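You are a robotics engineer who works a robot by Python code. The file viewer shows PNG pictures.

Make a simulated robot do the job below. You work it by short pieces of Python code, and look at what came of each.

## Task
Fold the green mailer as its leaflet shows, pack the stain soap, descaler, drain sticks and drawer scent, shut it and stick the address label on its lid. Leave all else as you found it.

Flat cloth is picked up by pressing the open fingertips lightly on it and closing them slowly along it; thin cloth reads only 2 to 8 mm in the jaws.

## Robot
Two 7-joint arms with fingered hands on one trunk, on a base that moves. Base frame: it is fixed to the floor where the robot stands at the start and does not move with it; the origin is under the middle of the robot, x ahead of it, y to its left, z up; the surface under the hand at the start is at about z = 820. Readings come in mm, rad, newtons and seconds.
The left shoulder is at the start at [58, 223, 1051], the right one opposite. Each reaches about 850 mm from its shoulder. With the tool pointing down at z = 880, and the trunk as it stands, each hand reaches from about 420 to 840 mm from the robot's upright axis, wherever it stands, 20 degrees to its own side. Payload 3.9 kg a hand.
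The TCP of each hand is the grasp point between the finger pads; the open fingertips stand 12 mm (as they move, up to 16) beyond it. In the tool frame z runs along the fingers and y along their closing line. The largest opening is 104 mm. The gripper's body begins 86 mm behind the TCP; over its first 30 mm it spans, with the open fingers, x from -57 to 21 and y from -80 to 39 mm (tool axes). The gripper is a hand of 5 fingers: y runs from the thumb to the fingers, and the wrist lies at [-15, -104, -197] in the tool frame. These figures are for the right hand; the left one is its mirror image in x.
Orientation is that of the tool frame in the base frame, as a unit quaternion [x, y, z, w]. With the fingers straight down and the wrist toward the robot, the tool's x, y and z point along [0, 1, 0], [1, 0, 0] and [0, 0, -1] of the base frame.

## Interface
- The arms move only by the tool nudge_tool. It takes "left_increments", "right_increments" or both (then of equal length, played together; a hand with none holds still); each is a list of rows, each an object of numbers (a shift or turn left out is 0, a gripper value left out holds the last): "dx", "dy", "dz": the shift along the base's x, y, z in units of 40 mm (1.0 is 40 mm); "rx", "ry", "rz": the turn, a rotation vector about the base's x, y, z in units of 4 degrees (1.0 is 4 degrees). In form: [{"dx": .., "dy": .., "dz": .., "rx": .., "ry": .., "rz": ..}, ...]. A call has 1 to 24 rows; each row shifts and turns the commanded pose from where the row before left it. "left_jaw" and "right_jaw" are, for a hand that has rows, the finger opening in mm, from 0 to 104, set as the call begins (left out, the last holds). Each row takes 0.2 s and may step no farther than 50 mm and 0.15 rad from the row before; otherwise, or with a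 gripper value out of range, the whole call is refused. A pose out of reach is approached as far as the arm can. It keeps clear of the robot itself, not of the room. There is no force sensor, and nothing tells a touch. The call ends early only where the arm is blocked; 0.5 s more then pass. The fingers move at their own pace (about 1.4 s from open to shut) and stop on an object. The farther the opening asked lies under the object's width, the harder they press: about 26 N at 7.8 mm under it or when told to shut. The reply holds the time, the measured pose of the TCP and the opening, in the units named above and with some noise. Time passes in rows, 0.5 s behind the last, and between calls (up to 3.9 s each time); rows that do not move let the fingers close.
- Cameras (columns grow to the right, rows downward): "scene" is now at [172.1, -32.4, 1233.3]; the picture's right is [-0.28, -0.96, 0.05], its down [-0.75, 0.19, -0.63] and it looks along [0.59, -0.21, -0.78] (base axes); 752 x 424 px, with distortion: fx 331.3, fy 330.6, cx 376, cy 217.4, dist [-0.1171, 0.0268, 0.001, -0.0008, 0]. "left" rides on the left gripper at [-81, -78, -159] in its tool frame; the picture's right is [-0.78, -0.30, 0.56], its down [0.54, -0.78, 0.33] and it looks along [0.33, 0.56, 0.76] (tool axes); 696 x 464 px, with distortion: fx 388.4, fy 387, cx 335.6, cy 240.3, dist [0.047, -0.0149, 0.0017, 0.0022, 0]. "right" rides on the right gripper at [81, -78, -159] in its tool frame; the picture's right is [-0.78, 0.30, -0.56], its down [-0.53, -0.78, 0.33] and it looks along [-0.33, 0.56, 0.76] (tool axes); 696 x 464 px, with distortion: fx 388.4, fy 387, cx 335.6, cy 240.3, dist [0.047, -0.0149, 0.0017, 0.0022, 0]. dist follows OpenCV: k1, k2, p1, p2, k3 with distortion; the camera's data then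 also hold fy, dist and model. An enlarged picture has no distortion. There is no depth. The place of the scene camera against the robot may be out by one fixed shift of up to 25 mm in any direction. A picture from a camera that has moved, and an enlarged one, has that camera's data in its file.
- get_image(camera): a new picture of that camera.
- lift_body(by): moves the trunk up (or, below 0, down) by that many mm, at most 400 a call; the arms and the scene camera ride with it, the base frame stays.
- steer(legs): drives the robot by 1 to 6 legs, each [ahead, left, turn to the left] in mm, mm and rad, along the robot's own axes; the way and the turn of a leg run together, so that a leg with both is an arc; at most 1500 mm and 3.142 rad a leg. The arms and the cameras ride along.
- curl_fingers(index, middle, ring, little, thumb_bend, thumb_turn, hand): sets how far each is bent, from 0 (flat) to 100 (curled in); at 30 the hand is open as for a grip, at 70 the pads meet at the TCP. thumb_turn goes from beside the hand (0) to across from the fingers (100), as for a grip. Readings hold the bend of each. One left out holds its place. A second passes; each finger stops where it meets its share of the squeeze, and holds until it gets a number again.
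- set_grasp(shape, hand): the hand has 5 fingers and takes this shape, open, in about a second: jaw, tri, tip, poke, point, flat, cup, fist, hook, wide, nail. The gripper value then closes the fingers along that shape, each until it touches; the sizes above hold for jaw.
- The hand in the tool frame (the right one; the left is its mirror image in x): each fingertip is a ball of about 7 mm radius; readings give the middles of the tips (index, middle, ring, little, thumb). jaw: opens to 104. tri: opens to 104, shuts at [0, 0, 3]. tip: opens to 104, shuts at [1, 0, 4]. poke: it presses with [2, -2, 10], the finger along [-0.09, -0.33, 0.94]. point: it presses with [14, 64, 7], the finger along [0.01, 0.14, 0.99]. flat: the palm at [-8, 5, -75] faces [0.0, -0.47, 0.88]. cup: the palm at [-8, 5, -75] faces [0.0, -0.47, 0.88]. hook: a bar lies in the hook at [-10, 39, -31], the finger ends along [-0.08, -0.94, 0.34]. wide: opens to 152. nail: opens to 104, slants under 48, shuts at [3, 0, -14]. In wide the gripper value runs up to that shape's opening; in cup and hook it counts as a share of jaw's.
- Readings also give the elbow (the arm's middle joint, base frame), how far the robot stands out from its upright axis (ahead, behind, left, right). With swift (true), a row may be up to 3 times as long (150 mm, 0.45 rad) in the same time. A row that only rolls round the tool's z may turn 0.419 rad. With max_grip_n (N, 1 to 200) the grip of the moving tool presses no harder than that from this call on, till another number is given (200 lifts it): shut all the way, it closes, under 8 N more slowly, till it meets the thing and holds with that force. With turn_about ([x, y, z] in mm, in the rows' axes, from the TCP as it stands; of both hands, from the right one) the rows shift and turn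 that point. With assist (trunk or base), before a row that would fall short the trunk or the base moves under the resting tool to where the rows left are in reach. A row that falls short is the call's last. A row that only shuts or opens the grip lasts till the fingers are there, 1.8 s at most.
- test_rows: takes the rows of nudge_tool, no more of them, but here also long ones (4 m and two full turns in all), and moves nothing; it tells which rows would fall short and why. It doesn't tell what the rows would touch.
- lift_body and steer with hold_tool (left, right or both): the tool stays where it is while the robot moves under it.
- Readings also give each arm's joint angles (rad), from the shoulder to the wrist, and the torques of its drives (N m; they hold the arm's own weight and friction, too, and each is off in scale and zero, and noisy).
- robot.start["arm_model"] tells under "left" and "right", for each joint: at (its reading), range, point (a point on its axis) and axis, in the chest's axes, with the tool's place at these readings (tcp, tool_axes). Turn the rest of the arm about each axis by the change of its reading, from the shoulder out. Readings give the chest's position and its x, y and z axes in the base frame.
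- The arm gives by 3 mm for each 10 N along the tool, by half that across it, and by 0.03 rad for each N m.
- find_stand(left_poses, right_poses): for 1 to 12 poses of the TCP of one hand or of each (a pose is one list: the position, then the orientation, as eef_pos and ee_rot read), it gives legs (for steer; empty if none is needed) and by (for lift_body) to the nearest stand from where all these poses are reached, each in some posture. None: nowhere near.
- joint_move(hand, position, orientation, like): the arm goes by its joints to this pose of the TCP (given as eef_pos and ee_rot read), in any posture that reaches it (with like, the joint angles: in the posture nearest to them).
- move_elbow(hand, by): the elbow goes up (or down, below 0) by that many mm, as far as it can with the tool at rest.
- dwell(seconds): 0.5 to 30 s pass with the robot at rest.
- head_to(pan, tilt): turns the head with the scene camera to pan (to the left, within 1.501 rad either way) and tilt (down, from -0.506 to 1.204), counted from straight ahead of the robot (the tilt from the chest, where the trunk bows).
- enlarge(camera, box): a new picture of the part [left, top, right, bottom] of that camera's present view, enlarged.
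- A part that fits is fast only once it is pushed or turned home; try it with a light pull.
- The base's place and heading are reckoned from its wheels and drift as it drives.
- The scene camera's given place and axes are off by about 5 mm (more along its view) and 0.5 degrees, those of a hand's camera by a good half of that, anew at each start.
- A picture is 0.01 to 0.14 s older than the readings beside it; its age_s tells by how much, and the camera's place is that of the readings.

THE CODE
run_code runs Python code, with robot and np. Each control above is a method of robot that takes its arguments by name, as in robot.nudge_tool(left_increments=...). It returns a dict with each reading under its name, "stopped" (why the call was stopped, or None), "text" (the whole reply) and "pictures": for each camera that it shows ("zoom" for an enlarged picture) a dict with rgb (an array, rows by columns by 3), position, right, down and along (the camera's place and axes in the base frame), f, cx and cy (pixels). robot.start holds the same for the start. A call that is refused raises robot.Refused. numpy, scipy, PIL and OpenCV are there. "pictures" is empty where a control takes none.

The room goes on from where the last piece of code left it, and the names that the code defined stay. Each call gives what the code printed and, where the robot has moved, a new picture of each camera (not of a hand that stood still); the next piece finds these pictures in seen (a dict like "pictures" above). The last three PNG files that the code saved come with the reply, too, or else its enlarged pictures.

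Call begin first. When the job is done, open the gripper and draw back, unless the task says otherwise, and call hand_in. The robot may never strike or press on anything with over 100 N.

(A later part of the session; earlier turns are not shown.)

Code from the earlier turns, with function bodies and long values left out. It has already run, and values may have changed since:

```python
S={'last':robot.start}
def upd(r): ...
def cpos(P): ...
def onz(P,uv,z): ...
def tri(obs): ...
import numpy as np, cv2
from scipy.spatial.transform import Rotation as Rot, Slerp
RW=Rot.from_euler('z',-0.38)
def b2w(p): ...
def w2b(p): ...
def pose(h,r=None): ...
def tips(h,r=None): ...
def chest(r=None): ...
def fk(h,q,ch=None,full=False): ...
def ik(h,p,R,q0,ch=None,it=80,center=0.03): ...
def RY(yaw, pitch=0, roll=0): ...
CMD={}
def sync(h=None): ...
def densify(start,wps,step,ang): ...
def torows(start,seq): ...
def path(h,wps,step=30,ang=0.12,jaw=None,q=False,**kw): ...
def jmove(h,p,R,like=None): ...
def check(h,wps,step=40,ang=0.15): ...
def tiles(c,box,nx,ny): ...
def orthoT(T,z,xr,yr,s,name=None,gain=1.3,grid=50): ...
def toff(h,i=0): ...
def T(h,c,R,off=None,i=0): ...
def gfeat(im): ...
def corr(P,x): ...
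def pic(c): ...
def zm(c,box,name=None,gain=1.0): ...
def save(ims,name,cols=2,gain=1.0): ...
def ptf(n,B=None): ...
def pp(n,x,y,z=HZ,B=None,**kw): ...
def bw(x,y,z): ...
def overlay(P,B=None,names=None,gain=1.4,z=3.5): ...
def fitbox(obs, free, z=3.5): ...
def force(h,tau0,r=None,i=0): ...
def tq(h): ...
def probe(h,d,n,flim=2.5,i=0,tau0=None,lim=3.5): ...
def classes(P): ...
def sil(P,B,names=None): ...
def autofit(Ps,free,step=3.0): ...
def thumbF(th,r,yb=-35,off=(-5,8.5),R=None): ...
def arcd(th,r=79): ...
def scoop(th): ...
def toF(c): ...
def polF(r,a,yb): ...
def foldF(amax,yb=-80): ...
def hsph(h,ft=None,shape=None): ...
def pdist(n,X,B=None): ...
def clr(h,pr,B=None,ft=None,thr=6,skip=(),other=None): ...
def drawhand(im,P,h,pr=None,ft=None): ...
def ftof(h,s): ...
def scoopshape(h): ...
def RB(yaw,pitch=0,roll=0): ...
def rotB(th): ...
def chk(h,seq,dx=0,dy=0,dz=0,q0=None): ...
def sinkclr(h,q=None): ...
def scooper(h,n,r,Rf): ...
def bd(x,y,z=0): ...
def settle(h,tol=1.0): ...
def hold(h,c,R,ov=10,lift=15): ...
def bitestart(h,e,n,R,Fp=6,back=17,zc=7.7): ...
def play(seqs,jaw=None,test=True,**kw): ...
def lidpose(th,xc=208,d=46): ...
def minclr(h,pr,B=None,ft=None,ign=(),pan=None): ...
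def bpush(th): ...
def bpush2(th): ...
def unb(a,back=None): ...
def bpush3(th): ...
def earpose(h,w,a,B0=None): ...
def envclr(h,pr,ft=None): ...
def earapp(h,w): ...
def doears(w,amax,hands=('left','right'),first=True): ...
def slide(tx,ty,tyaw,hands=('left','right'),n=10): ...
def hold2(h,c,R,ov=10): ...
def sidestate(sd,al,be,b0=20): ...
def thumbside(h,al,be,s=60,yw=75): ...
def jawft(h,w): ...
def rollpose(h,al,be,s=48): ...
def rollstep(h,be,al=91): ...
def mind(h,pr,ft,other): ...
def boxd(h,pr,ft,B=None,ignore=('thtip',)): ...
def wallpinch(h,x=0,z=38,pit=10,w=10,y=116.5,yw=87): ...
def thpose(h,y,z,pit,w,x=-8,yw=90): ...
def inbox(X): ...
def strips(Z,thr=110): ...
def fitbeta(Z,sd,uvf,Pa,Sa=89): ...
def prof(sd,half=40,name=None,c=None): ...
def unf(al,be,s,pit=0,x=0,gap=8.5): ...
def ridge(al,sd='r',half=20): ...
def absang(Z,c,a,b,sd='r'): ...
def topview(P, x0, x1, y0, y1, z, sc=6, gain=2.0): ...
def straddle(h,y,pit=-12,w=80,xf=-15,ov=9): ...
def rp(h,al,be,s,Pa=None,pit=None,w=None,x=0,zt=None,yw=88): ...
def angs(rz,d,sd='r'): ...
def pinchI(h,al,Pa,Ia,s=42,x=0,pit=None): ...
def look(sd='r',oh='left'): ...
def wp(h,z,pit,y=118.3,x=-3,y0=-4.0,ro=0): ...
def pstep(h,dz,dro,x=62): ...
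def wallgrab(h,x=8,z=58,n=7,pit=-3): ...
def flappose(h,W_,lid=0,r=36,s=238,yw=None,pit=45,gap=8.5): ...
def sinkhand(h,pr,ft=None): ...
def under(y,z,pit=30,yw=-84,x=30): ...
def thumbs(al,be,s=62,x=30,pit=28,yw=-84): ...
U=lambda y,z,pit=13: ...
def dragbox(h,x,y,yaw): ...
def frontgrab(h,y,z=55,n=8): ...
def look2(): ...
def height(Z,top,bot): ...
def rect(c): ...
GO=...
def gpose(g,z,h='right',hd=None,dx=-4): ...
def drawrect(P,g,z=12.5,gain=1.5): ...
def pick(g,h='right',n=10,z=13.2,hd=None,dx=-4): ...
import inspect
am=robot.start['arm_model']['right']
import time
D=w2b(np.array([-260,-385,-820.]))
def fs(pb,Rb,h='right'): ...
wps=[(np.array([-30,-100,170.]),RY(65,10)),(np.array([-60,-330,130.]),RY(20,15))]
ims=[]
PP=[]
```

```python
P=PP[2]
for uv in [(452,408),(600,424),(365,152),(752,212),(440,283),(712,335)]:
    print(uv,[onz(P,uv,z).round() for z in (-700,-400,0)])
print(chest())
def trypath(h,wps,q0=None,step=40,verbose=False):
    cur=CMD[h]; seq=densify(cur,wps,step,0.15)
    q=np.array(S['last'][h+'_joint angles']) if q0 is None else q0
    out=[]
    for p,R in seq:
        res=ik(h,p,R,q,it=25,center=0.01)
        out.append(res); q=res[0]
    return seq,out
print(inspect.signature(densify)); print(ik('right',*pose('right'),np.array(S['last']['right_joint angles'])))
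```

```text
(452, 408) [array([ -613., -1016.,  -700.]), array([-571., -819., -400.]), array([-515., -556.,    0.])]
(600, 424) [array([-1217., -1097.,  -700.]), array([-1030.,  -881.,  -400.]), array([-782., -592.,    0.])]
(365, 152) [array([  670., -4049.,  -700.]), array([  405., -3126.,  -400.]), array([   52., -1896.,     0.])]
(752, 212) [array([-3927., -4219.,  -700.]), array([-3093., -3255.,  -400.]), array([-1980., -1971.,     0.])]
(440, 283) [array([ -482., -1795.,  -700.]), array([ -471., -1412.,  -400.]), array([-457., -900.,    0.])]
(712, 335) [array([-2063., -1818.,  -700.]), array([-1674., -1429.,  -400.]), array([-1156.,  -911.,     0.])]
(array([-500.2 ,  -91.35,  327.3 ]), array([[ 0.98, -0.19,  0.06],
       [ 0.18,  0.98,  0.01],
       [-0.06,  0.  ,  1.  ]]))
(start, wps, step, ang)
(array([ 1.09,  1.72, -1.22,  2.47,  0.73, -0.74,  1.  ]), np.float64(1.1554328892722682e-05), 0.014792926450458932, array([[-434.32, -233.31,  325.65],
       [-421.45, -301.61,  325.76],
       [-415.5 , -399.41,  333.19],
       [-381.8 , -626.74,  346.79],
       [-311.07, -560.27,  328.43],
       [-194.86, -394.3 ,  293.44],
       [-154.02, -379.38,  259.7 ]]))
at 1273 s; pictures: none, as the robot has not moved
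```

```python
def tryp(h,wps,step=45,ang=0.15,q0=None,start=None,ch=None):
    seq=densify(start or CMD[h],wps,step,ang); q=np.array(S['last'][h+'_joint angles']) if q0 is None else q0
    for i,(p,R) in enumerate(seq):
        q,e,m,pts=ik(h,p,R,q,ch=ch,it=25,center=0.01)
        if i%3==0 or e>1 or i==len(seq)-1: print(i,p.round(),'e%.1f m%.2f'%(e,m),q.round(2),'elb',pts[3].round(),'wr',pts[5].round())
    return q
wps=[(np.array([-100,-560,140.]),RY(-15,15)),(np.array([-310,-740,110.]),RY(-50,5)),(np.array([-340,-740,-150.]),RY(-50,-5)),(np.array([-320,-580,-380.]),RY(-30,-20))]
tryp('right',wps)
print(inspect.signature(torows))
```

```text
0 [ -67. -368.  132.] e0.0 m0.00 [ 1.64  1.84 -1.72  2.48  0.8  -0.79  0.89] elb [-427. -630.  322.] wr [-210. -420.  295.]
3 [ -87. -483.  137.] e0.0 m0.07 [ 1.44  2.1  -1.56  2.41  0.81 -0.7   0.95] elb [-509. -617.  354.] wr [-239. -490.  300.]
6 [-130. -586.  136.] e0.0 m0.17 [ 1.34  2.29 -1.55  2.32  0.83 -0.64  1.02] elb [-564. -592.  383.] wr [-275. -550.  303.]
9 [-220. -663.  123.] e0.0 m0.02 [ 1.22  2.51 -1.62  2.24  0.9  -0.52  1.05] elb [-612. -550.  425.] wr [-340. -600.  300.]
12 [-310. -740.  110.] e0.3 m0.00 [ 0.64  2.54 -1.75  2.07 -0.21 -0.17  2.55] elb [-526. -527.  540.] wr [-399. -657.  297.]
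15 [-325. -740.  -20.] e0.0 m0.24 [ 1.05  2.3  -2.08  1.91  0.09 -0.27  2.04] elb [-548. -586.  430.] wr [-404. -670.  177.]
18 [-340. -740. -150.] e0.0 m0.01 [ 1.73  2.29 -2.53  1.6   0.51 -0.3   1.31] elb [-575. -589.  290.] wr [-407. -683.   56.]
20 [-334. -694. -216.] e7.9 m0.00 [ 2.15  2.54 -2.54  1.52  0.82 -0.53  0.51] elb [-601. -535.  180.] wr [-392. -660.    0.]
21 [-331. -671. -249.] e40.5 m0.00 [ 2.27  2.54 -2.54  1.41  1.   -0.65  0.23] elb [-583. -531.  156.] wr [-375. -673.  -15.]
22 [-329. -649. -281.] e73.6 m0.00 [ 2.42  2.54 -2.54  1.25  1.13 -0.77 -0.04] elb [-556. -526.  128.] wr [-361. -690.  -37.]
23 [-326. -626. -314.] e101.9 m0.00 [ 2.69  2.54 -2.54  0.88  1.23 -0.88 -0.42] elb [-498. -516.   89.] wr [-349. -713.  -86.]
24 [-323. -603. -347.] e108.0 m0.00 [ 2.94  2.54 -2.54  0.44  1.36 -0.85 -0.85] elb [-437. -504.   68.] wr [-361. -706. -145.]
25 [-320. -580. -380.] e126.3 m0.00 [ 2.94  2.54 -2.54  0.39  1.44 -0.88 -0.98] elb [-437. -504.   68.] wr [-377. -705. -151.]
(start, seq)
at 1273 s; pictures: none, as the robot has not moved
```

```python
def showq(h,qs,n=4,ch=None):
    for a,b in zip(qs[:-1],qs[1:]):
        for t in np.linspace(0,1,n+1)[1:]:
            q=np.array(a)*(1-t)+np.array(b)*t; p,Rm,pts,ax=fk(h,q,ch=ch,full=True); R=Rot.from_matrix(Rm)
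            N,C,r=hsph(h); X=p+R.apply(C)
            # clearance from table slab (x>-183,y>-730,z in -60..0)
            d=np.c_[np.maximum(-183-X[:,0],0),np.maximum(-730-X[:,1],0),np.maximum(np.maximum(X[:,2]-0,-70-X[:,2]),0)]
            print(q.round(2),'tcp',p.round(),'z',Rm[:,2].round(2),'y',Rm[:,1].round(2),'elb',pts[3].round(),'tab %.0f'%(np.linalg.norm(d,axis=1)-r).min(),'ymin %.0f'%(X[:,1]-r).min())
qA=np.array(S['last']['right_joint angles'])
showq('right',[qA,[0.2,1.75,-0.3,2.3,0.8,-0.8,0.9],[-0.6,1.6,-0.1,2.2,0.8,-0.8,0.9],[-0.9,0.9,-0.2,1.7,0.8,-0.8,0.9],[-0.3,0.4,-0.2,0.8,0.8,-0.5,0.9]])
```

```text
[ 1.38  1.72 -1.46  2.43  0.78 -0.81  0.9 ] tcp [ -47. -355.  131.] z [ 0.25  0.02 -0.97] y [0.92 0.3  0.24] elb [-389. -628.  336.] tab 110 ymin -453
[ 0.98  1.73 -1.07  2.39  0.79 -0.8   0.9 ] tcp [ -34. -375.  134.] z [ 0.25 -0.05 -0.97] y [0.93 0.29 0.22] elb [-383. -626.  355.] tab 114 ymin -459
[ 0.59  1.74 -0.69  2.34  0.79 -0.8   0.9 ] tcp [ -20. -384.  138.] z [ 0.25 -0.1  -0.96] y [0.93 0.3  0.21] elb [-370. -623.  371.] tab 119 ymin -459
[ 0.2   1.75 -0.3   2.3   0.8  -0.8   0.9 ] tcp [  -4. -381.  140.] z [ 0.25 -0.12 -0.96] y [0.92 0.33 0.2 ] elb [-350. -617.  381.] tab 121 ymin -453
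[ 0.    1.71 -0.25  2.28  0.8  -0.8   0.9 ] tcp [ -30. -385.   77.] z [ 0.1  -0.12 -0.99] y [0.95 0.31 0.06] elb [-340. -617.  366.] tab 64 ymin -455
[-0.2   1.68 -0.2   2.25  0.8  -0.8   0.9 ] tcp [ -67. -391.   17.] z [-0.05 -0.12 -0.99] y [ 0.95  0.29 -0.08] elb [-335. -617.  350.] tab 2 ymin -460
[-0.4   1.64 -0.15  2.22  0.8  -0.8   0.9 ] tcp [-113. -401.  -36.] z [-0.2  -0.12 -0.97] y [ 0.94  0.26 -0.23] elb [-335. -618.  334.] tab -10 ymin -467
[-0.6  1.6 -0.1  2.2  0.8 -0.8  0.9] tcp [-169. -414.  -82.] z [-0.35 -0.12 -0.93] y [ 0.9   0.22 -0.37] elb [-341. -620.  320.] tab -16 ymin -476
[-0.68  1.43 -0.12  2.08  0.8  -0.8   0.9 ] tcp [-216. -441. -141.] z [-0.46 -0.02 -0.89] y [ 0.88  0.06 -0.46] elb [-380. -623.  276.] tab -16 ymin -506
[-0.75  1.25 -0.15  1.95  0.8  -0.8   0.9 ] tcp [-285. -462. -197.] z [-0.57  0.09 -0.82] y [ 0.81 -0.1  -0.58] elb [-426. -618.  239.] tab 32 ymin -531
[-0.82  1.08 -0.18  1.82  0.8  -0.8   0.9 ] tcp [-376. -471. -244.] z [-0.66  0.2  -0.73] y [ 0.68 -0.24 -0.69] elb [-477. -604.  210.] tab 87 ymin -547
[-0.9  0.9 -0.2  1.7  0.8 -0.8  0.9] tcp [-483. -465. -276.] z [-0.72  0.31 -0.61] y [ 0.51 -0.35 -0.78] elb [-530. -581.  191.] tab 160 ymin -552
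[-0.75  0.78 -0.2   1.48  0.8  -0.73  0.9 ] tcp [-449. -479. -329.] z [-0.6   0.4  -0.69] y [ 0.5  -0.48 -0.72] elb [-535. -554.  148.] tab 152 ymin -569
[-0.6   0.65 -0.2   1.25  0.8  -0.65  0.9 ] tcp [-422. -478. -378.] z [-0.49  0.46 -0.74] y [ 0.46 -0.58 -0.67] elb [-528. -521.  106.] tab 161 ymin -571
[-0.45  0.52 -0.2   1.03  0.8  -0.57  0.9 ] tcp [-400. -460. -423.] z [-0.38  0.52 -0.76] y [ 0.4  -0.65 -0.65] elb [-511. -483.   67.] tab 181 ymin -554
[-0.3  0.4 -0.2  0.8  0.8 -0.5  0.9] tcp [-380. -422. -462.] z [-0.3   0.57 -0.76] y [ 0.33 -0.69 -0.65] elb [-485. -440.   35.] tab 205 ymin -518
at 1273 s; pictures: none, as the robot has not moved
```

```python
Nh,Ch,rh=hsph('right')
def qclr(q,h='right',ch=None):
    p,Rm,pts,ax=fk(h,q,ch=ch,full=True); X=np.vstack([p+Ch@Rm.T,pts[3],pts[4],pts[5]]); r=np.r_[rh,60,50,50]
    d=np.c_[np.maximum(-183-X[:,0],0),np.maximum(-760-X[:,1],0),np.maximum(np.maximum(X[:,2]-0,-70-X[:,2]),0)]
    c=(np.linalg.norm(d,axis=1)-r).min()
    d=np.c_[np.maximum(30-X[:,0],0),np.maximum(np.maximum(-540-X[:,1],X[:,1]+390),0),np.maximum(X[:,2]-80,0)]
    c=min(c,(np.linalg.norm(d,axis=1)-r).min(),(X[:,1]-r).min()+1000)
    c=min(c,(np.hypot(X[:,0]+488,X[:,1]+90)-r).min()-170)
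    return c
lo,hi=np.array(am['range']).T
q1=np.array([0.2,1.75,-0.3,2.3,0.8,-0.8,0.9]); qE=np.array([-0.3,0.5,-0.2,0.9,0.8,-0.5,0.9])
def cost(x):
    qs=[q1,x[:7],x[7:],qE]; c=min(qclr(a*(1-t)+b*t) for a,b in zip(qs[:-1],qs[1:]) for t in np.linspace(0.1,1,7))
    return -min(c,95)+8*sum(np.linalg.norm(a-b) for a,b in zip(qs[:-1],qs[1:]))+300*(np.maximum(np.r_[lo,lo]+0.15-x,0).sum()+np.maximum(x-np.r_[hi,hi]+0.15,0).sum())
rng=np.random.default_rng(0); x=np.r_[[-0.3,2.1,-0.3,2.0,0.8,-0.8,0.9],[-0.9,1.6,-0.3,1.7,0.8,-0.8,0.9]]; c=cost(x)
t=time.time()
while time.time()-t<15:
    y=x+rng.normal(size=14)*rng.choice([0.03,0.1,0.25])*(rng.random(14)<0.5); cy=cost(y)
    if cy<c: x,c=y,cy
print(c); QW=[q1,x[:7],x[7:],qE]; showq('right',QW)
```

```text
33.94292474318105
[ 0.06  1.64 -0.33  2.23  0.8  -0.78  0.92] tcp [ -29. -384.   57.] z [ 0.07 -0.05 -1.  ] y [0.96 0.26 0.06] elb [-342. -620.  343.] tab 44 ymin -463
[-0.09  1.53 -0.37  2.16  0.81 -0.76  0.93] tcp [ -72. -386.  -24.] z [-0.11  0.02 -0.99] y [ 0.98  0.18 -0.11] elb [-346. -620.  304.] tab -8 ymin -473
[-0.23  1.43 -0.4   2.1   0.81 -0.74  0.95] tcp [-133. -388.  -99.] z [-0.29  0.1  -0.95] y [ 0.95  0.11 -0.28] elb [-360. -619.  268.] tab -16 ymin -481
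[-0.37  1.32 -0.43  2.03  0.81 -0.72  0.97] tcp [-212. -388. -164.] z [-0.45  0.17 -0.88] y [ 0.89  0.04 -0.45] elb [-384. -615.  237.] tab -11 ymin -488
[-0.39  1.28 -0.42  1.96  0.81 -0.7   0.96] tcp [-213. -401. -183.] z [-0.44  0.19 -0.88] y [ 0.89 -0.01 -0.45] elb [-392. -613.  226.] tab -9 ymin -500
[-0.41  1.23 -0.42  1.89  0.8  -0.68  0.94] tcp [-217. -415. -202.] z [-0.44  0.2  -0.87] y [ 0.89 -0.05 -0.46] elb [-400. -610.  215.] tab -4 ymin -511
[-0.43  1.19 -0.41  1.82  0.8  -0.66  0.93] tcp [-224. -429. -222.] z [-0.44  0.21 -0.87] y [ 0.88 -0.1  -0.47] elb [-409. -606.  204.] tab -2 ymin -523
[-0.45  1.15 -0.4   1.76  0.8  -0.63  0.92] tcp [-233. -443. -241.] z [-0.45  0.22 -0.87] y [ 0.87 -0.14 -0.48] elb [-418. -602.  194.] tab 3 ymin -535
[-0.41  0.99 -0.35  1.54  0.8  -0.6   0.91] tcp [-223. -469. -287.] z [-0.37  0.3  -0.88] y [ 0.83 -0.32 -0.46] elb [-438. -580.  152.] tab -4 ymin -557
[-0.37  0.83 -0.3   1.33  0.8  -0.57  0.91] tcp [-235. -486. -337.] z [-0.32  0.38 -0.87] y [ 0.74 -0.48 -0.48] elb [-454. -549.  112.] tab 40 ymin -575
[-0.34  0.66 -0.25  1.11  0.8  -0.53  0.9 ] tcp [-269. -486. -388.] z [-0.28  0.45 -0.85] y [ 0.6  -0.61 -0.52] elb [-466. -512.   77.] tab 96 ymin -578
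[-0.3  0.5 -0.2  0.9  0.8 -0.5  0.9] tcp [-323. -463. -437.] z [-0.26  0.52 -0.81] y [ 0.44 -0.69 -0.58] elb [-475. -468.   48.] tab 160 ymin -556
at 1273 s; pictures: none, as the robot has not moved
```

```python
t=time.time(); best=None
cands=[]
while time.time()-t<20:
    a=q1.copy(); b=qE.copy()
    a[:4]=rng.uniform([-1.0,1.2,-1.5,1.0],[1.0,2.4,1.0,2.3]); b[:4]=rng.uniform([-1.0,0.6,-1.5,0.8],[0.3,2.2,1.0,2.3])
    if min(qclr(a),qclr(b))<70: continue
    x=np.r_[a,b]; cands.append((cost(x),x))
cands.sort(key=lambda v:v[0]); c,x=cands[0]; print(len(cands),c)
t=time.time()
while time.time()-t<15:
    y=x+rng.normal(size=14)*rng.choice([0.03,0.1,0.25])*(rng.random(14)<0.5); cy=cost(y)
    if cy<c: x,c=y,cy
print(c); QW=[q1,x[:7],x[7:],qE]; showq('right',QW)
```

```text
904 -19.426682411877977
-52.40991813261971
[ 0.3   1.92 -0.2   2.21  0.78 -0.84  0.92] tcp [  45. -441.  261.] z [ 0.45 -0.3  -0.84] y [0.89 0.25 0.38] elb [-370. -607.  435.] tab 235 ymin -471
[ 0.39  2.08 -0.1   2.13  0.76 -0.88  0.94] tcp [  57. -484.  404.] z [ 0.59 -0.46 -0.66] y [0.8  0.21 0.57] elb [-401. -589.  482.] tab 371 ymin -512
[ 0.49  2.25  0.01  2.04  0.74 -0.92  0.96] tcp [  27. -506.  555.] z [ 0.68 -0.6  -0.43] y [0.64 0.19 0.74] elb [-440. -565.  521.] tab 494 ymin -529
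[ 0.58  2.41  0.11  1.95  0.72 -0.96  0.98] tcp [ -42. -504.  696.] z [ 0.69 -0.7  -0.19] y [0.44 0.21 0.87] elb [-485. -534.  549.] tab 588 ymin -523
[ 0.28  2.34 -0.29  1.93  0.77 -0.98  0.96] tcp [  30. -636.  421.] z [ 0.24 -0.79 -0.57] y [ 0.88 -0.07  0.47] elb [-408. -543.  548.] tab 392 ymin -662
[-0.02  2.26 -0.68  1.9   0.83 -1.01  0.95] tcp [ -96. -751.  188.] z [-0.36 -0.77 -0.53] y [ 0.93 -0.37 -0.09] elb [-344. -552.  523.] tab 174 ymin -787
[-0.32  2.19 -1.07  1.87  0.88 -1.03  0.94] tcp [-342. -828.  116.] z [-0.78 -0.62 -0.09] y [ 0.57 -0.65 -0.5 ] elb [-299. -561.  486.] tab 114 ymin -874
[-0.62  2.11 -1.47  1.84  0.93 -1.05  0.92] tcp [-567. -848.  236.] z [-0.78 -0.36  0.51] y [ 0.04 -0.84 -0.54] elb [-273. -570.  443.] tab 254 ymin -903
[-0.54  1.71 -1.15  1.61  0.9  -0.91  0.92] tcp [-536. -810.  -39.] z [-0.91 -0.41 -0.01] y [ 0.28 -0.62 -0.73] elb [-340. -619.  344.] tab 156 ymin -866
[-0.46  1.31 -0.83  1.37  0.86 -0.78  0.91] tcp [-454. -697. -243.] z [-0.85 -0.17 -0.5 ] y [ 0.51 -0.5  -0.7 ] elb [-401. -616.  233.] tab 110 ymin -759
[-0.38  0.9  -0.52  1.14  0.83 -0.64  0.91] tcp [-366. -577. -363.] z [-0.6   0.2  -0.77] y [ 0.58 -0.56 -0.6 ] elb [-447. -562.  128.] tab 105 ymin -655
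[-0.3  0.5 -0.2  0.9  0.8 -0.5  0.9] tcp [-323. -463. -437.] z [-0.26  0.52 -0.81] y [ 0.44 -0.69 -0.58] elb [-475. -468.   48.] tab 160 ymin -556
at 1273 s; pictures: none, as the robot has not moved
```

```python
QW=[qA,np.array([0.2,1.85,-0.35,2.25,0.8,-0.8,0.9]),np.array([0.0,2.26,-0.68,1.95,0.83,-1.0,0.95]),np.array([-0.45,2.0,-1.2,1.75,0.9,-0.95,0.92]),np.array([-0.46,1.31,-0.83,1.37,0.86,-0.78,0.91]),qE]
showq('right',QW,n=3)
print([round(min(qclr(a*(1-t)+b*t) for t in np.linspace(0,1,15))) for a,b in zip(QW[:-1],QW[1:])])
```

```text
[ 1.25  1.76 -1.35  2.4   0.78 -0.81  0.9 ] tcp [ -43. -384.  127.] z [ 0.23 -0.03 -0.97] y [0.94 0.26 0.22] elb [-398. -628.  346.] tab 107 ymin -467
[ 0.72  1.8  -0.85  2.33  0.79 -0.8   0.9 ] tcp [ -25. -424.  134.] z [ 0.22 -0.16 -0.96] y [0.95 0.24 0.18] elb [-389. -623.  382.] tab 116 ymin -480
[ 0.2   1.85 -0.35  2.25  0.8  -0.8   0.9 ] tcp [   1. -430.  141.] z [ 0.22 -0.25 -0.94] y [0.95 0.28 0.15] elb [-356. -612.  412.] tab 124 ymin -472
[ 0.13  1.99 -0.46  2.15  0.81 -0.87  0.92] tcp [ -21. -534.  119.] z [ 0.03 -0.47 -0.88] y [ 1.    0.09 -0.01] elb [-357. -598.  451.] tab 105 ymin -568
[ 0.07  2.12 -0.57  2.05  0.82 -0.93  0.93] tcp [ -56. -639.  130.] z [-0.16 -0.64 -0.75] y [ 0.99 -0.12 -0.11] elb [-354. -578.  489.] tab 112 ymin -674
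[ 0.    2.26 -0.68  1.95  0.83 -1.    0.95] tcp [ -99. -732.  177.] z [-0.34 -0.76 -0.56] y [ 0.93 -0.33 -0.12] elb [-347. -553.  524.] tab 158 ymin -768
[-0.15  2.17 -0.85  1.88  0.85 -0.98  0.94] tcp [-201. -780.   99.] z [-0.58 -0.69 -0.43] y [ 0.81 -0.47 -0.35] elb [-322. -566.  493.] tab 92 ymin -821
[-0.3   2.09 -1.03  1.82  0.88 -0.97  0.93] tcp [-326. -817.   61.] z [-0.77 -0.6  -0.23] y [ 0.62 -0.58 -0.53] elb [-307. -578.  460.] tab 84 ymin -864
[-0.45  2.   -1.2   1.75  0.9  -0.95  0.92] tcp [-457. -844.   67.] z [-0.86 -0.51  0.03] y [ 0.37 -0.68 -0.63] elb [-302. -590.  427.] tab 148 ymin -895
[-0.45  1.77 -1.08  1.62  0.89 -0.89  0.92] tcp [-453. -812.  -50.] z [-0.88 -0.45 -0.17] y [ 0.43 -0.59 -0.68] elb [-330. -615.  363.] tab 106 ymin -866
[-0.46  1.54 -0.95  1.5   0.87 -0.84  0.91] tcp [-451. -762. -153.] z [-0.87 -0.34 -0.35] y [ 0.48 -0.52 -0.7 ] elb [-364. -624.  298.] tab 97 ymin -820
[-0.46  1.31 -0.83  1.37  0.86 -0.78  0.91] tcp [-452. -701. -241.] z [-0.85 -0.18 -0.49] y [ 0.51 -0.5  -0.7 ] elb [-400. -616.  234.] tab 108 ymin -762
[-0.41  1.04 -0.62  1.21  0.84 -0.69  0.91] tcp [-392. -619. -329.] z [-0.7   0.07 -0.71] y [ 0.58 -0.52 -0.63] elb [-434. -586.  162.] tab 98 ymin -687
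[-0.35  0.77 -0.41  1.06  0.82 -0.59  0.9 ] tcp [-344. -541. -390.] z [-0.49  0.32 -0.81] y [ 0.55 -0.6  -0.57] elb [-459. -535.   98.] tab 118 ymin -626
[-0.3  0.5 -0.2  0.9  0.8 -0.5  0.9] tcp [-323. -463. -437.] z [-0.26  0.52 -0.81] y [ 0.44 -0.69 -0.58] elb [-475. -468.   48.] tab 160 ymin -556
[51, 26, 63, 94, 95]
at 1273 s; pictures: none, as the robot has not moved
```

```python
QW[1]=np.array([0.38,1.9,-0.35,2.25,0.8,-0.8,0.9]); QW[2]=np.array([0.15,2.26,-0.62,1.95,0.83,-1.0,0.95])
cl=[round(min(qclr(a*(1-t)+b*t) for t in np.linspace(0,1,15))) for a,b in zip(QW[:-1],QW[1:])]; print(cl)
def qmove(h,q):
    p,Rm=fk(h,q)[:2]; jmove(h,p,Rot.from_matrix(Rm),like=q); print(np.round(q,2),S['last'][h+'_joint angles'])
upd(robot.head_to(pan=-0.75,tilt=0.85))
if min(cl)>45:
    for q in QW[1:3]: qmove('right',q)
```

```text
[71, 109, 61, 94, 95]
([0.6, -1.8, -0.6], 0.1)
[ 0.38  1.9  -0.35  2.25  0.8  -0.8   0.9 ] [0.396, 1.881, -0.354, 2.253, 0.801, -0.819, 0.885]
([-0.0, -0.6, 0.1], 0.3)
[ 0.15  2.26 -0.62  1.95  0.83 -1.    0.95] [0.138, 2.267, -0.623, 1.955, 0.826, -0.991, 0.97]
at 1280 s; pictures: scene, right
```

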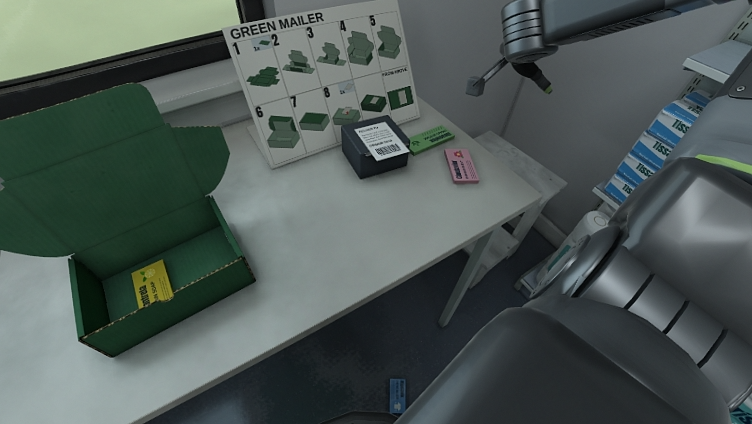

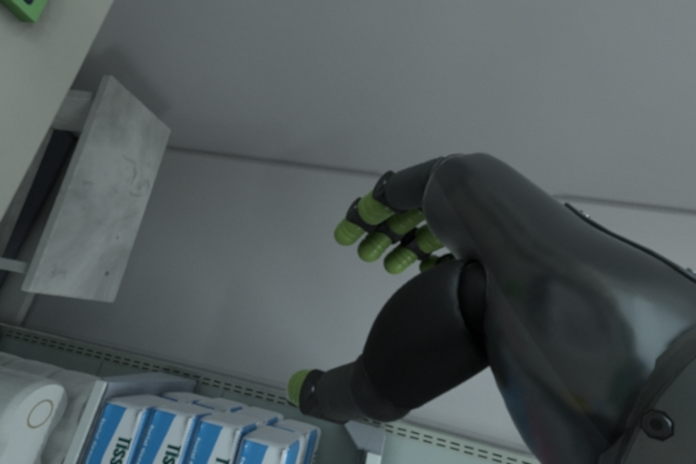

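```python
QW[3]=np.array([-0.35,2.0,-1.1,1.85,0.9,-0.95,0.92])
cl=[round(min(qclr(a*(1-t)+b*t) for t in np.linspace(0,1,15))) for a,b in zip(QW[2:-1],QW[3:])]; print(cl)
if min(cl)>45:
    for q in QW[3:]: qmove('right',q)
print(pose('right'))
```

```text
[35, 70, 94]
(array([ -58.6 , -714.93,  228.2 ]), Rotation.from_matrix(array([[ 0.23,  0.95, -0.2 ],
                            [ 0.6 , -0.3 , -0.74],
                            [-0.77,  0.05, -0.64]])))
at 1280 s; pictures: none, as the robot has not moved
```

```python
QW[3]=np.array([-0.45,2.0,-1.2,1.75,0.9,-0.95,0.92])
cl=[round(min(qclr(a*(1-t)+b*t) for t in np.linspace(0,1,15))) for a,b in zip(QW[2:-1],QW[3:])]; print(cl)
if min(cl)>45:
    for q in QW[3:]: qmove('right',q)
print(pose('right'))
```

```text
[65, 94, 94]
([-0.7, 0.6, 0.3], 0.3)
[-0.45  2.   -1.2   1.75  0.9  -0.95  0.92] [-0.421, 2.007, -1.225, 1.761, 0.887, -0.953, 0.925]
([-1.1, 0.7, -1.3], 0.3)
[-0.46  1.31 -0.83  1.37  0.86 -0.78  0.91] [-0.468, 1.306, -0.819, 1.367, 0.862, -0.78, 0.901]
([0.1, -0.1, 1.8], 0.4)
[-0.3  0.5 -0.2  0.9  0.8 -0.5  0.9] [-0.3, 0.508, -0.216, 0.901, 0.812, -0.489, 0.911]
(array([-323.05, -463.7 , -433.1 ]), Rotation.from_matrix(array([[ 0.87,  0.43, -0.25],
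                            [ 0.5 , -0.69,  0.52],
                            [ 0.05, -0.58, -0.81]])))
at 1286 s; pictures: scene, right
```

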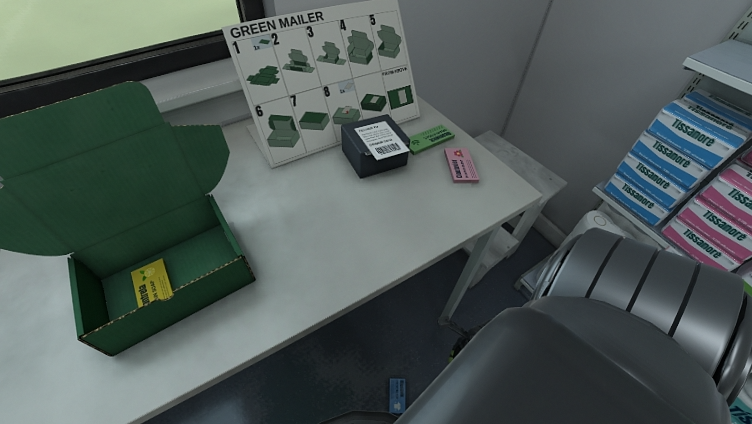

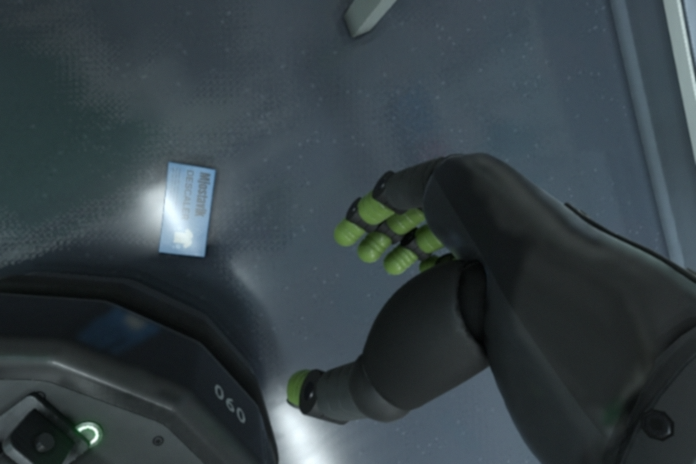

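```python
Pr=pic('right')
X=np.array([onz(Pr,uv,-808) for uv in [(169,162),(216,169),(205,257),(159,253)]]); print(X.round(),X.mean(0),np.linalg.norm(X-np.roll(X,1,0),axis=1))
for z in (-790,-700):
    Y=np.array([onz(Pr,uv,z) for uv in [(0,280),(48,274),(127,278),(207,316),(258,380),(280,440)]]); print(Y[:,:2].round().tolist(),np.hypot(Y[:,0]+488,Y[:,1]+90).round())
def st():
    L=S['last']; c,A=chest()
    print('travel',L['trunk travel left (down, up)'],'out',L['stands out'],'chest',c.round(),'bow',np.degrees(np.arcsin(-A[2,0])).round(1),'R sh',fk('right',np.array(L['right_joint angles']),full=True)[2][1].round(),'R',pose('right')[0].round(),'L',pose('left')[0].round(),'Lelb',b2w(L['left_elbow']).round())
st()
r=upd(robot.lift_body(by=-130,hold_tool='left')); sync(); st()
```

```text
[[-192. -380. -808.]
 [-224. -429. -808.]
 [-325. -362. -808.]
 [-294. -312. -808.]] [-258.66 -370.72 -808.  ] [121.75  58.48 121.71  58.36]
[[-243.0, -149.0], [-259.0, -195.0], [-304.0, -268.0], [-397.0, -330.0], [-517.0, -348.0], [-619.0, -334.0]] [252. 252. 256. 256. 259. 277.]
[[-244.0, -199.0], [-258.0, -238.0], [-295.0, -299.0], [-372.0, -350.0], [-472.0, -365.0], [-557.0, -354.0]] [267. 274. 285. 285. 276. 273.]
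travel [-266.0, 126.0] out [544.0, 387.0, 584.0, 488.0] chest [-502.  -91.  330.] bow 3.3 R sh [-423. -301.  328.] R [-323. -464. -433.] L [-62. 228. 233.] Lelb [-396.  445.  296.]
travel [-136.0, 256.0] out [545.0, 437.0, 570.0, 489.0] chest [-452.  -80.  194.] bow 13.3 R sh [-374. -291.  185.] R [-324. -464. -565.] L [-62. 230. 234.] Lelb [-320.  442.  206.]
at 1288 s; pictures: scene, right
```

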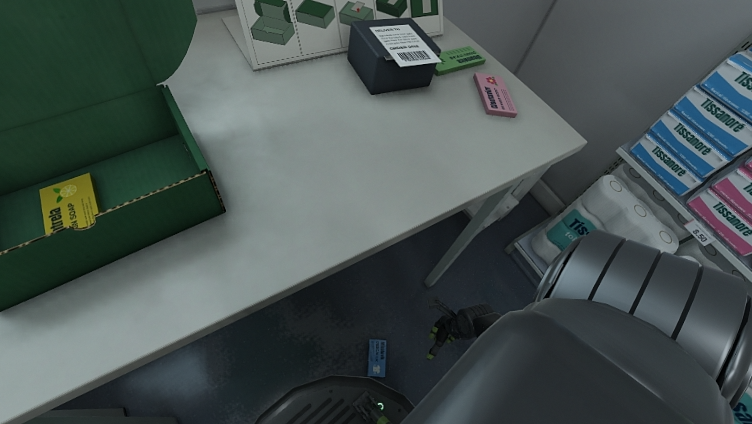

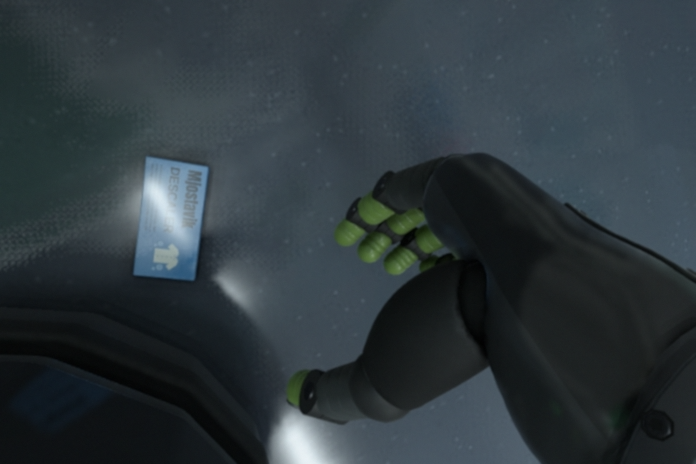

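```python
p,R=pose('left')
tryp('left',[(np.array([0,260,380.]),RY(-30,20))])
path('left',[(np.array([0,260,380.]),RY(-30,20))])
st()
r=upd(robot.lift_body(by=-50,hold_tool='left')); sync(); st()
P=pic('scene'); print(cpos(P).round())
```

```text
0 [-47. 237. 271.] e0.0 m0.39 [ 1.97  0.98 -0.86  1.75  1.73 -1.58  0.15] elb [-319.  443.  229.] wr [-155.  316.  450.]
3 [  0. 260. 380.] e0.0 m0.45 [ 2.19  0.86 -0.94  1.36  1.75 -1.53 -0.02] elb [-299.  419.  282.] wr [-136.  356.  530.]
left at [2.4, 260.5, 377.3] err ([2.4, 0.5, -2.7], 0.2) w 43.8 elb [-273.0, 404.0, 265.0]
travel [-136.0, 256.0] out [605.0, 437.0, 523.0, 489.0] chest [-452.  -80.  193.] bow 13.3 R sh [-374. -291.  185.] R [-324. -464. -565.] L [  2. 260. 377.] Lelb [-273.  404.  265.]
travel [-86.0, 306.0] out [605.0, 450.0, 504.0, 490.0] chest [-427.  -76.  138.] bow 18.7 R sh [-350. -286.  126.] R [-323. -464. -615.] L [  3. 260. 378.] Lelb [-248.  394.  248.]
[-271. -110.  290.]
at 1292 s; pictures: scene, right, left
```

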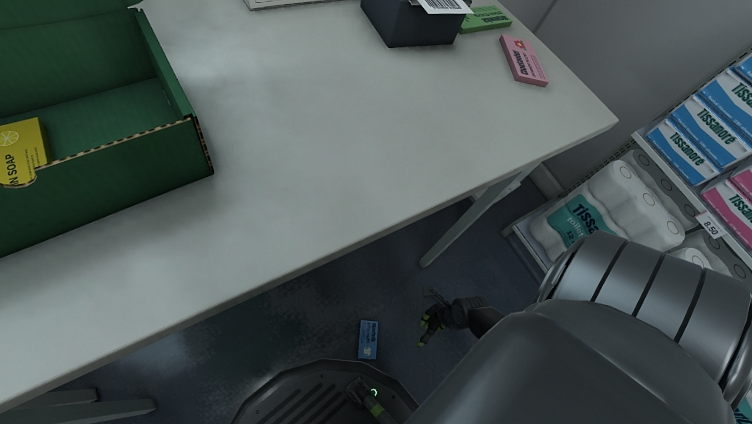

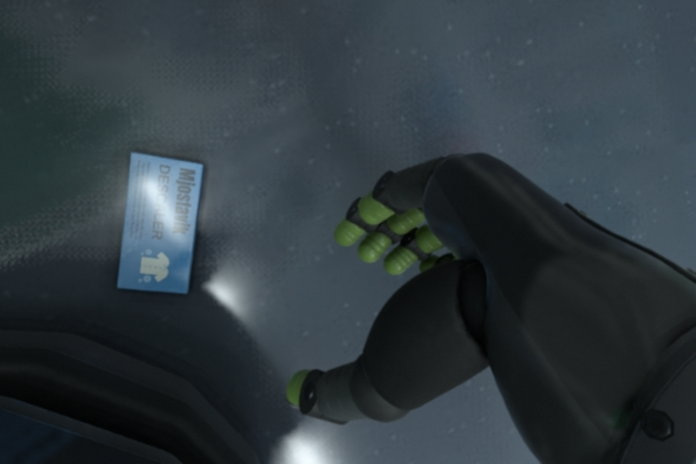

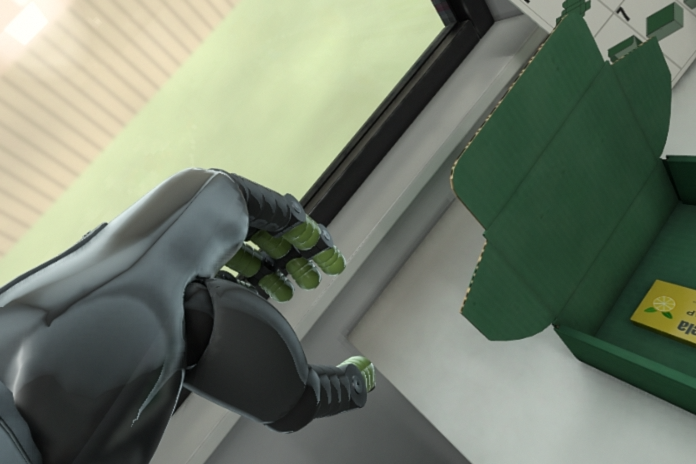

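```python
P=PP[0]; print(cpos(P).round())
for z in (380,400,420): print(z,[(onz(P,uv,z)-np.array([-500,-91,327])).round().tolist() for uv in [(140,412),(300,215),(440,80)]])
r=upd(robot.lift_body(by=-45,hold_tool='left')); sync(); st()
P=pic('scene'); print(cpos(P).round())
```

```text
[-422. -125.  489.]
380 [[102.0, 33.0, 53.0], [122.0, -43.0, 53.0], [134.0, -124.0, 53.0]]
400 [[98.0, 20.0, 73.0], [114.0, -41.0, 73.0], [124.0, -108.0, 73.0]]
420 [[93.0, 8.0, 93.0], [106.0, -40.0, 93.0], [113.0, -91.0, 93.0]]
travel [-41.0, 351.0] out [606.0, 459.0, 477.0, 490.0] chest [-399.  -71.   82.] bow 24.5 R sh [-323. -282.   67.] R [-322. -463. -660.] L [  4. 260. 378.] Lelb [-229.  368.  243.]
[-229. -102.  219.]
at 1293 s; pictures: scene, right
```

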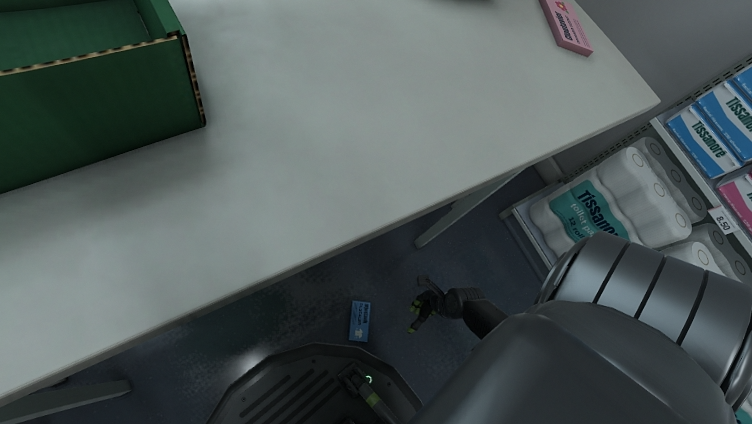

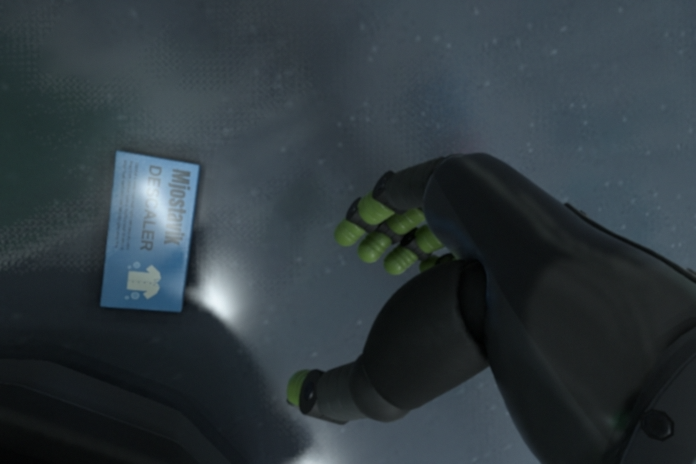

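```python
r=upd(robot.steer(legs=[[-35,0,0]])); sync(); st(); print(S['last']['robot x, y, heading'])
r=upd(robot.lift_body(by=-25,hold_tool='left')); sync(); st()
r=upd(robot.lift_body(by=S['last']['trunk travel left (down, up)'][0],hold_tool='left')); sync(); st()
print(r['text'][:300])
Pr=pic('right')
```

```text
travel [-43.0, 349.0] out [607.0, 459.0, 478.0, 489.0] chest [-433.  -77.   82.] bow 24.6 R sh [-358. -288.   67.] R [-359. -471. -660.] L [-31. 254. 376.] Lelb [-262.  360.  239.]
[-0.2, 168.5, -0.194]
travel [-18.0, 374.0] out [606.0, 464.0, 458.0, 489.0] chest [-419.  -76.   52.] bow 27.8 R sh [-345. -287.   35.] R [-358. -469. -684.] L [-31. 254. 376.] Lelb [-259.  343.  238.]
travel [0.0, 391.0] out [605.0, 467.0, 435.0, 489.0] chest [-406.  -73.   26.] bow 30.7 R sh [-332. -284.    7.] R [-359. -471. -702.] L [-32. 254. 378.] Lelb [-254.  320.  241.]
time: 1297.1
left_eef_pos: [584.1, 311.7, 1198.1]
left_ee_rot: [0.931, 0.321, 0.058, 0.164]
left_grip_width: 43.8
left_shape: jaw
left_bend: [53.0, 53.0, 53.0, 53.0, 53.0, 100.0]
left_fingertips: [[-5.8, 28.6, 4.1], [10.5, 29.6, 3.5], [28.1, 30.0, -0.1], [41.9, 30.8, -11.6], [-0.6, -29.9, 3.2]]
left
at 1297 s; pictures: scene, right, left
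```

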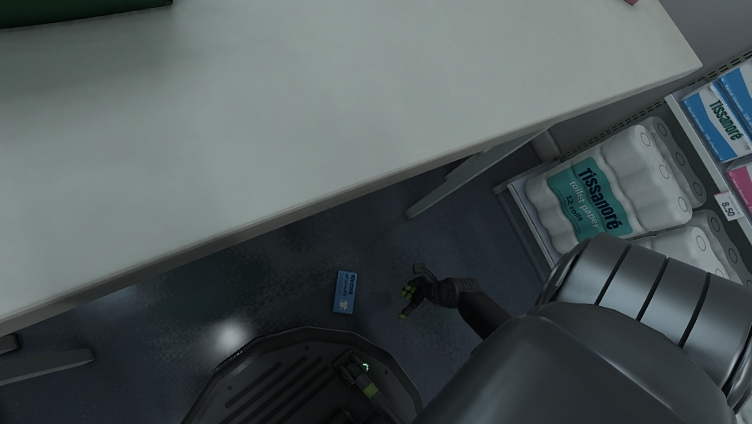

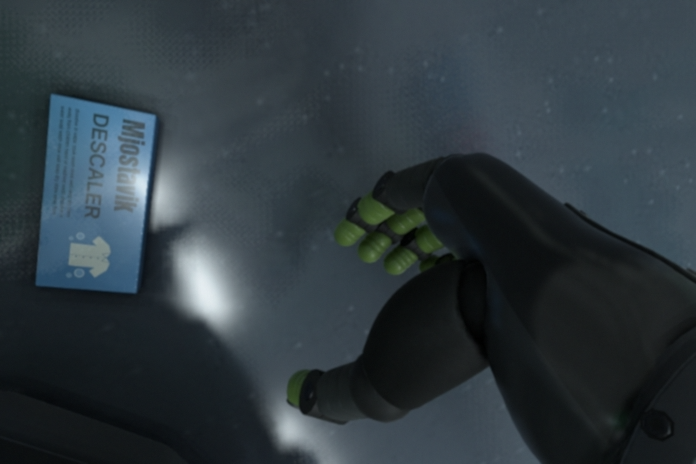

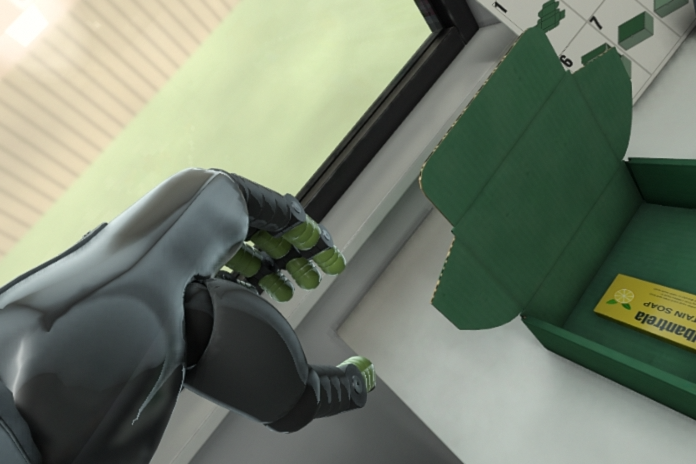

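```python
Pr=pic('right'); Ps=pic('scene')
X=np.array([onz(Pr,uv,-808) for uv in [(51,93),(157,114),(137,293),(36,286)]]); print(X.round(),X.mean(0),np.linalg.norm(X-np.roll(X,1,0),axis=1))
for a,b in zip([(51,93),(157,114),(137,293),(36,286)],[(338.5,270.5),(357.5,273),(352.5,314),(333,312)]): print(tri([(Pr,a),(Ps,b)]))
ax=(X[0]+X[1]-X[2]-X[3]); hd=np.degrees(np.arctan2(ax[1],ax[0]))-90; print(hd)
cD=X.mean(0); q0=np.array(S['last']['right_joint angles']); print(q0)
for pit in (0,-5,-10,-15):
    tg=T('right',np.r_[cD[:2],-820+10],RY(hd,pit),[-4,0,3.5])
    q,e,m,pts=ik('right',*tg,q0,it=200,center=0.0); print(pit,tg[0].round(),round(e,1),round(m,2),q.round(2),pts[3].round(),pts[5].round())
```

```text
[[-192. -379. -808.]
 [-225. -428. -808.]
 [-327. -360. -808.]
 [-294. -310. -808.]] [-259.58 -369.07 -808.  ] [123.09  59.56 122.97  59.3 ]
(array([-195.86, -378.43, -804.28]), [2.8, 2.8])
(array([-227.43, -427.85, -804.32]), [1.9, 1.9])
(array([-328.04, -360.17, -806.16]), [1.4, 1.4])
(array([-296.34, -311.17, -805.26]), [2.1, 2.1])
-123.92732217857177
[-0.24  0.32  0.26  1.24  0.77 -0.58  0.6 ]
0 [-256. -371. -806.] 0.0 0.26 [ 0.62 -0.09  0.81  0.33 -1.28 -0.82  2.69] [-294. -261. -318.] [-210. -276. -609.]
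-5 [-256. -372. -807.] 0.0 0.22 [ 0.54 -0.15  0.85  0.54 -1.13 -0.75  2.47] [-323. -247. -319.] [-220. -291. -601.]
-10 [-257. -372. -807.] 0.0 0.2 [ 0.49 -0.17  0.86  0.65 -0.96 -0.69  2.3 ] [-341. -244. -319.] [-231. -307. -594.]
-15 [-257. -372. -807.] 0.0 0.2 [ 0.45 -0.17  0.86  0.72 -0.77 -0.64  2.13] [-355. -247. -318.] [-241. -322. -589.]
at 1297 s; pictures: none, as the robot has not moved
```

```python
GO['desc']={'c':[-260,-369],'w':59,'L':123,'hd':-124}
Rg=RY(-124,-2); tg=T('right',np.r_[-260,-369,-820+10],Rg,[-4,0,3.5])
wps=[(np.array([-290,-410,-700.]),RY(-100,-15)),(tg[0]+[0,0,65],Rg)]
tryp('right',wps)
path('right',wps,jaw=84); settle('right'); st(); print(S['last']['right_joint angles'])
```

```text
0 [-347. -461. -702.] e0.0 m0.61 [-0.23  0.23  0.31  1.3   0.55 -0.62  0.82] elb [-519. -403. -236.] wr [-358. -484. -480.]
3 [-313. -430. -701.] e0.0 m0.38 [-0.15  0.01  0.38  1.44 -0.02 -0.76  1.42] elb [-520. -331. -259.] wr [-326. -408. -479.]
6 [-282. -400. -710.] e0.0 m0.30 [-0.02 -0.07  0.29  1.4  -0.41 -0.98  2.  ] elb [-488. -297. -282.] wr [-277. -337. -496.]
9 [-257. -371. -742.] e0.0 m0.25 [ 0.25 -0.13  0.29  1.09 -0.63 -1.17  2.41] elb [-412. -264. -311.] wr [-215. -282. -541.]
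right at [-257.7, -371.5, -741.9] err ([-0.9, -0.1, -0.4], 0.6) w 84.0 elb [-417.0, -285.0, -313.0]
right rebased [-1.2 -0.4 -0.2] 0.5
travel [0.0, 391.0] out [606.0, 466.0, 435.0, 375.0] chest [-405.  -73.   25.] bow 30.9 R sh [-332. -284.    6.] R [-257. -370. -741.] L [-31. 254. 377.] Lelb [-254.  320.  241.]
[0.225, -0.052, 0.148, 1.1, -0.531, -1.22, 2.491]
at 1301 s; pictures: scene, right
```

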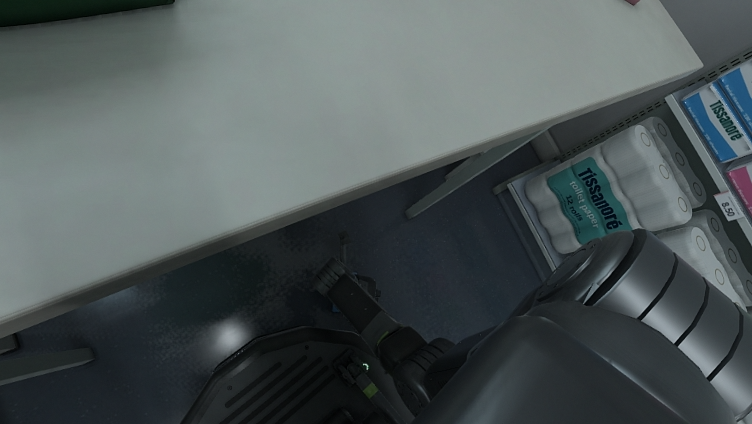

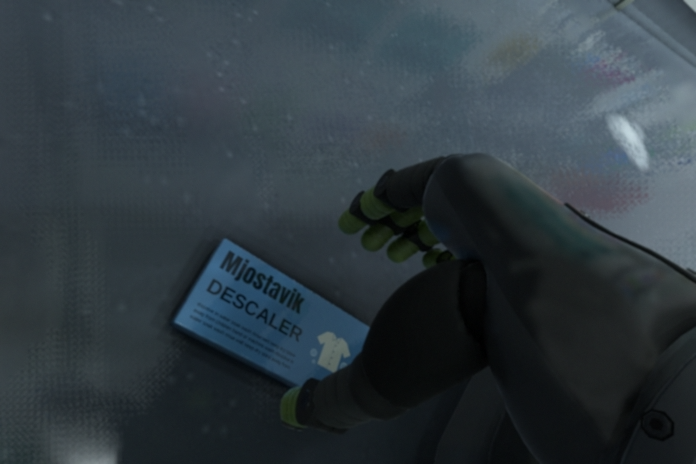

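```python
Pr0=Pr; Pr=pic('right')
for a,b in [((157,114),(224,238)),((51,93),(173,321))]: print(tri([(Pr0,a),(Pr,b)]), onz(Pr,b,-808).round(1))
path('right',[(tg[0]+[0,0,18],Rg)],step=16); settle('right'); t0=tq('right')
print(tips('right').round(1)); st()
Pr=pic('right'); save([drawrect(Pr,GO['desc'],z=-808)],'a.png',cols=1)
```

```text
(array([-226.47, -427.88, -803.56]), [1.0, 1.0]) [-228.7 -428.5 -808. ]
(array([-194.32, -379.76, -801.97]), [0.5, 0.5]) [-195.9 -380.1 -808. ]
right at [-254.3, -371.1, -787.2] err ([2.5, 0.2, 1.3], 0.4) w 84.0 elb [-358.0, -292.0, -322.0]
right rebased [1.9 0.3 1.2] 0.4
[[-278.1 -416.  -794.3]
 [-292.3 -405.6 -794.2]
 [-308.6 -397.8 -790.4]
 [-317.6 -387.6 -776.5]
 [-227.9 -330.2 -789.5]]
travel [0.0, 391.0] out [606.0, 466.0, 436.0, 376.0] chest [-405.  -73.   25.] bow 30.8 R sh [-332. -284.    6.] R [-256. -372. -789.] L [-31. 254. 377.] Lelb [-254.  320.  241.]
at 1303 s; pictures: scene, right, a.png
```

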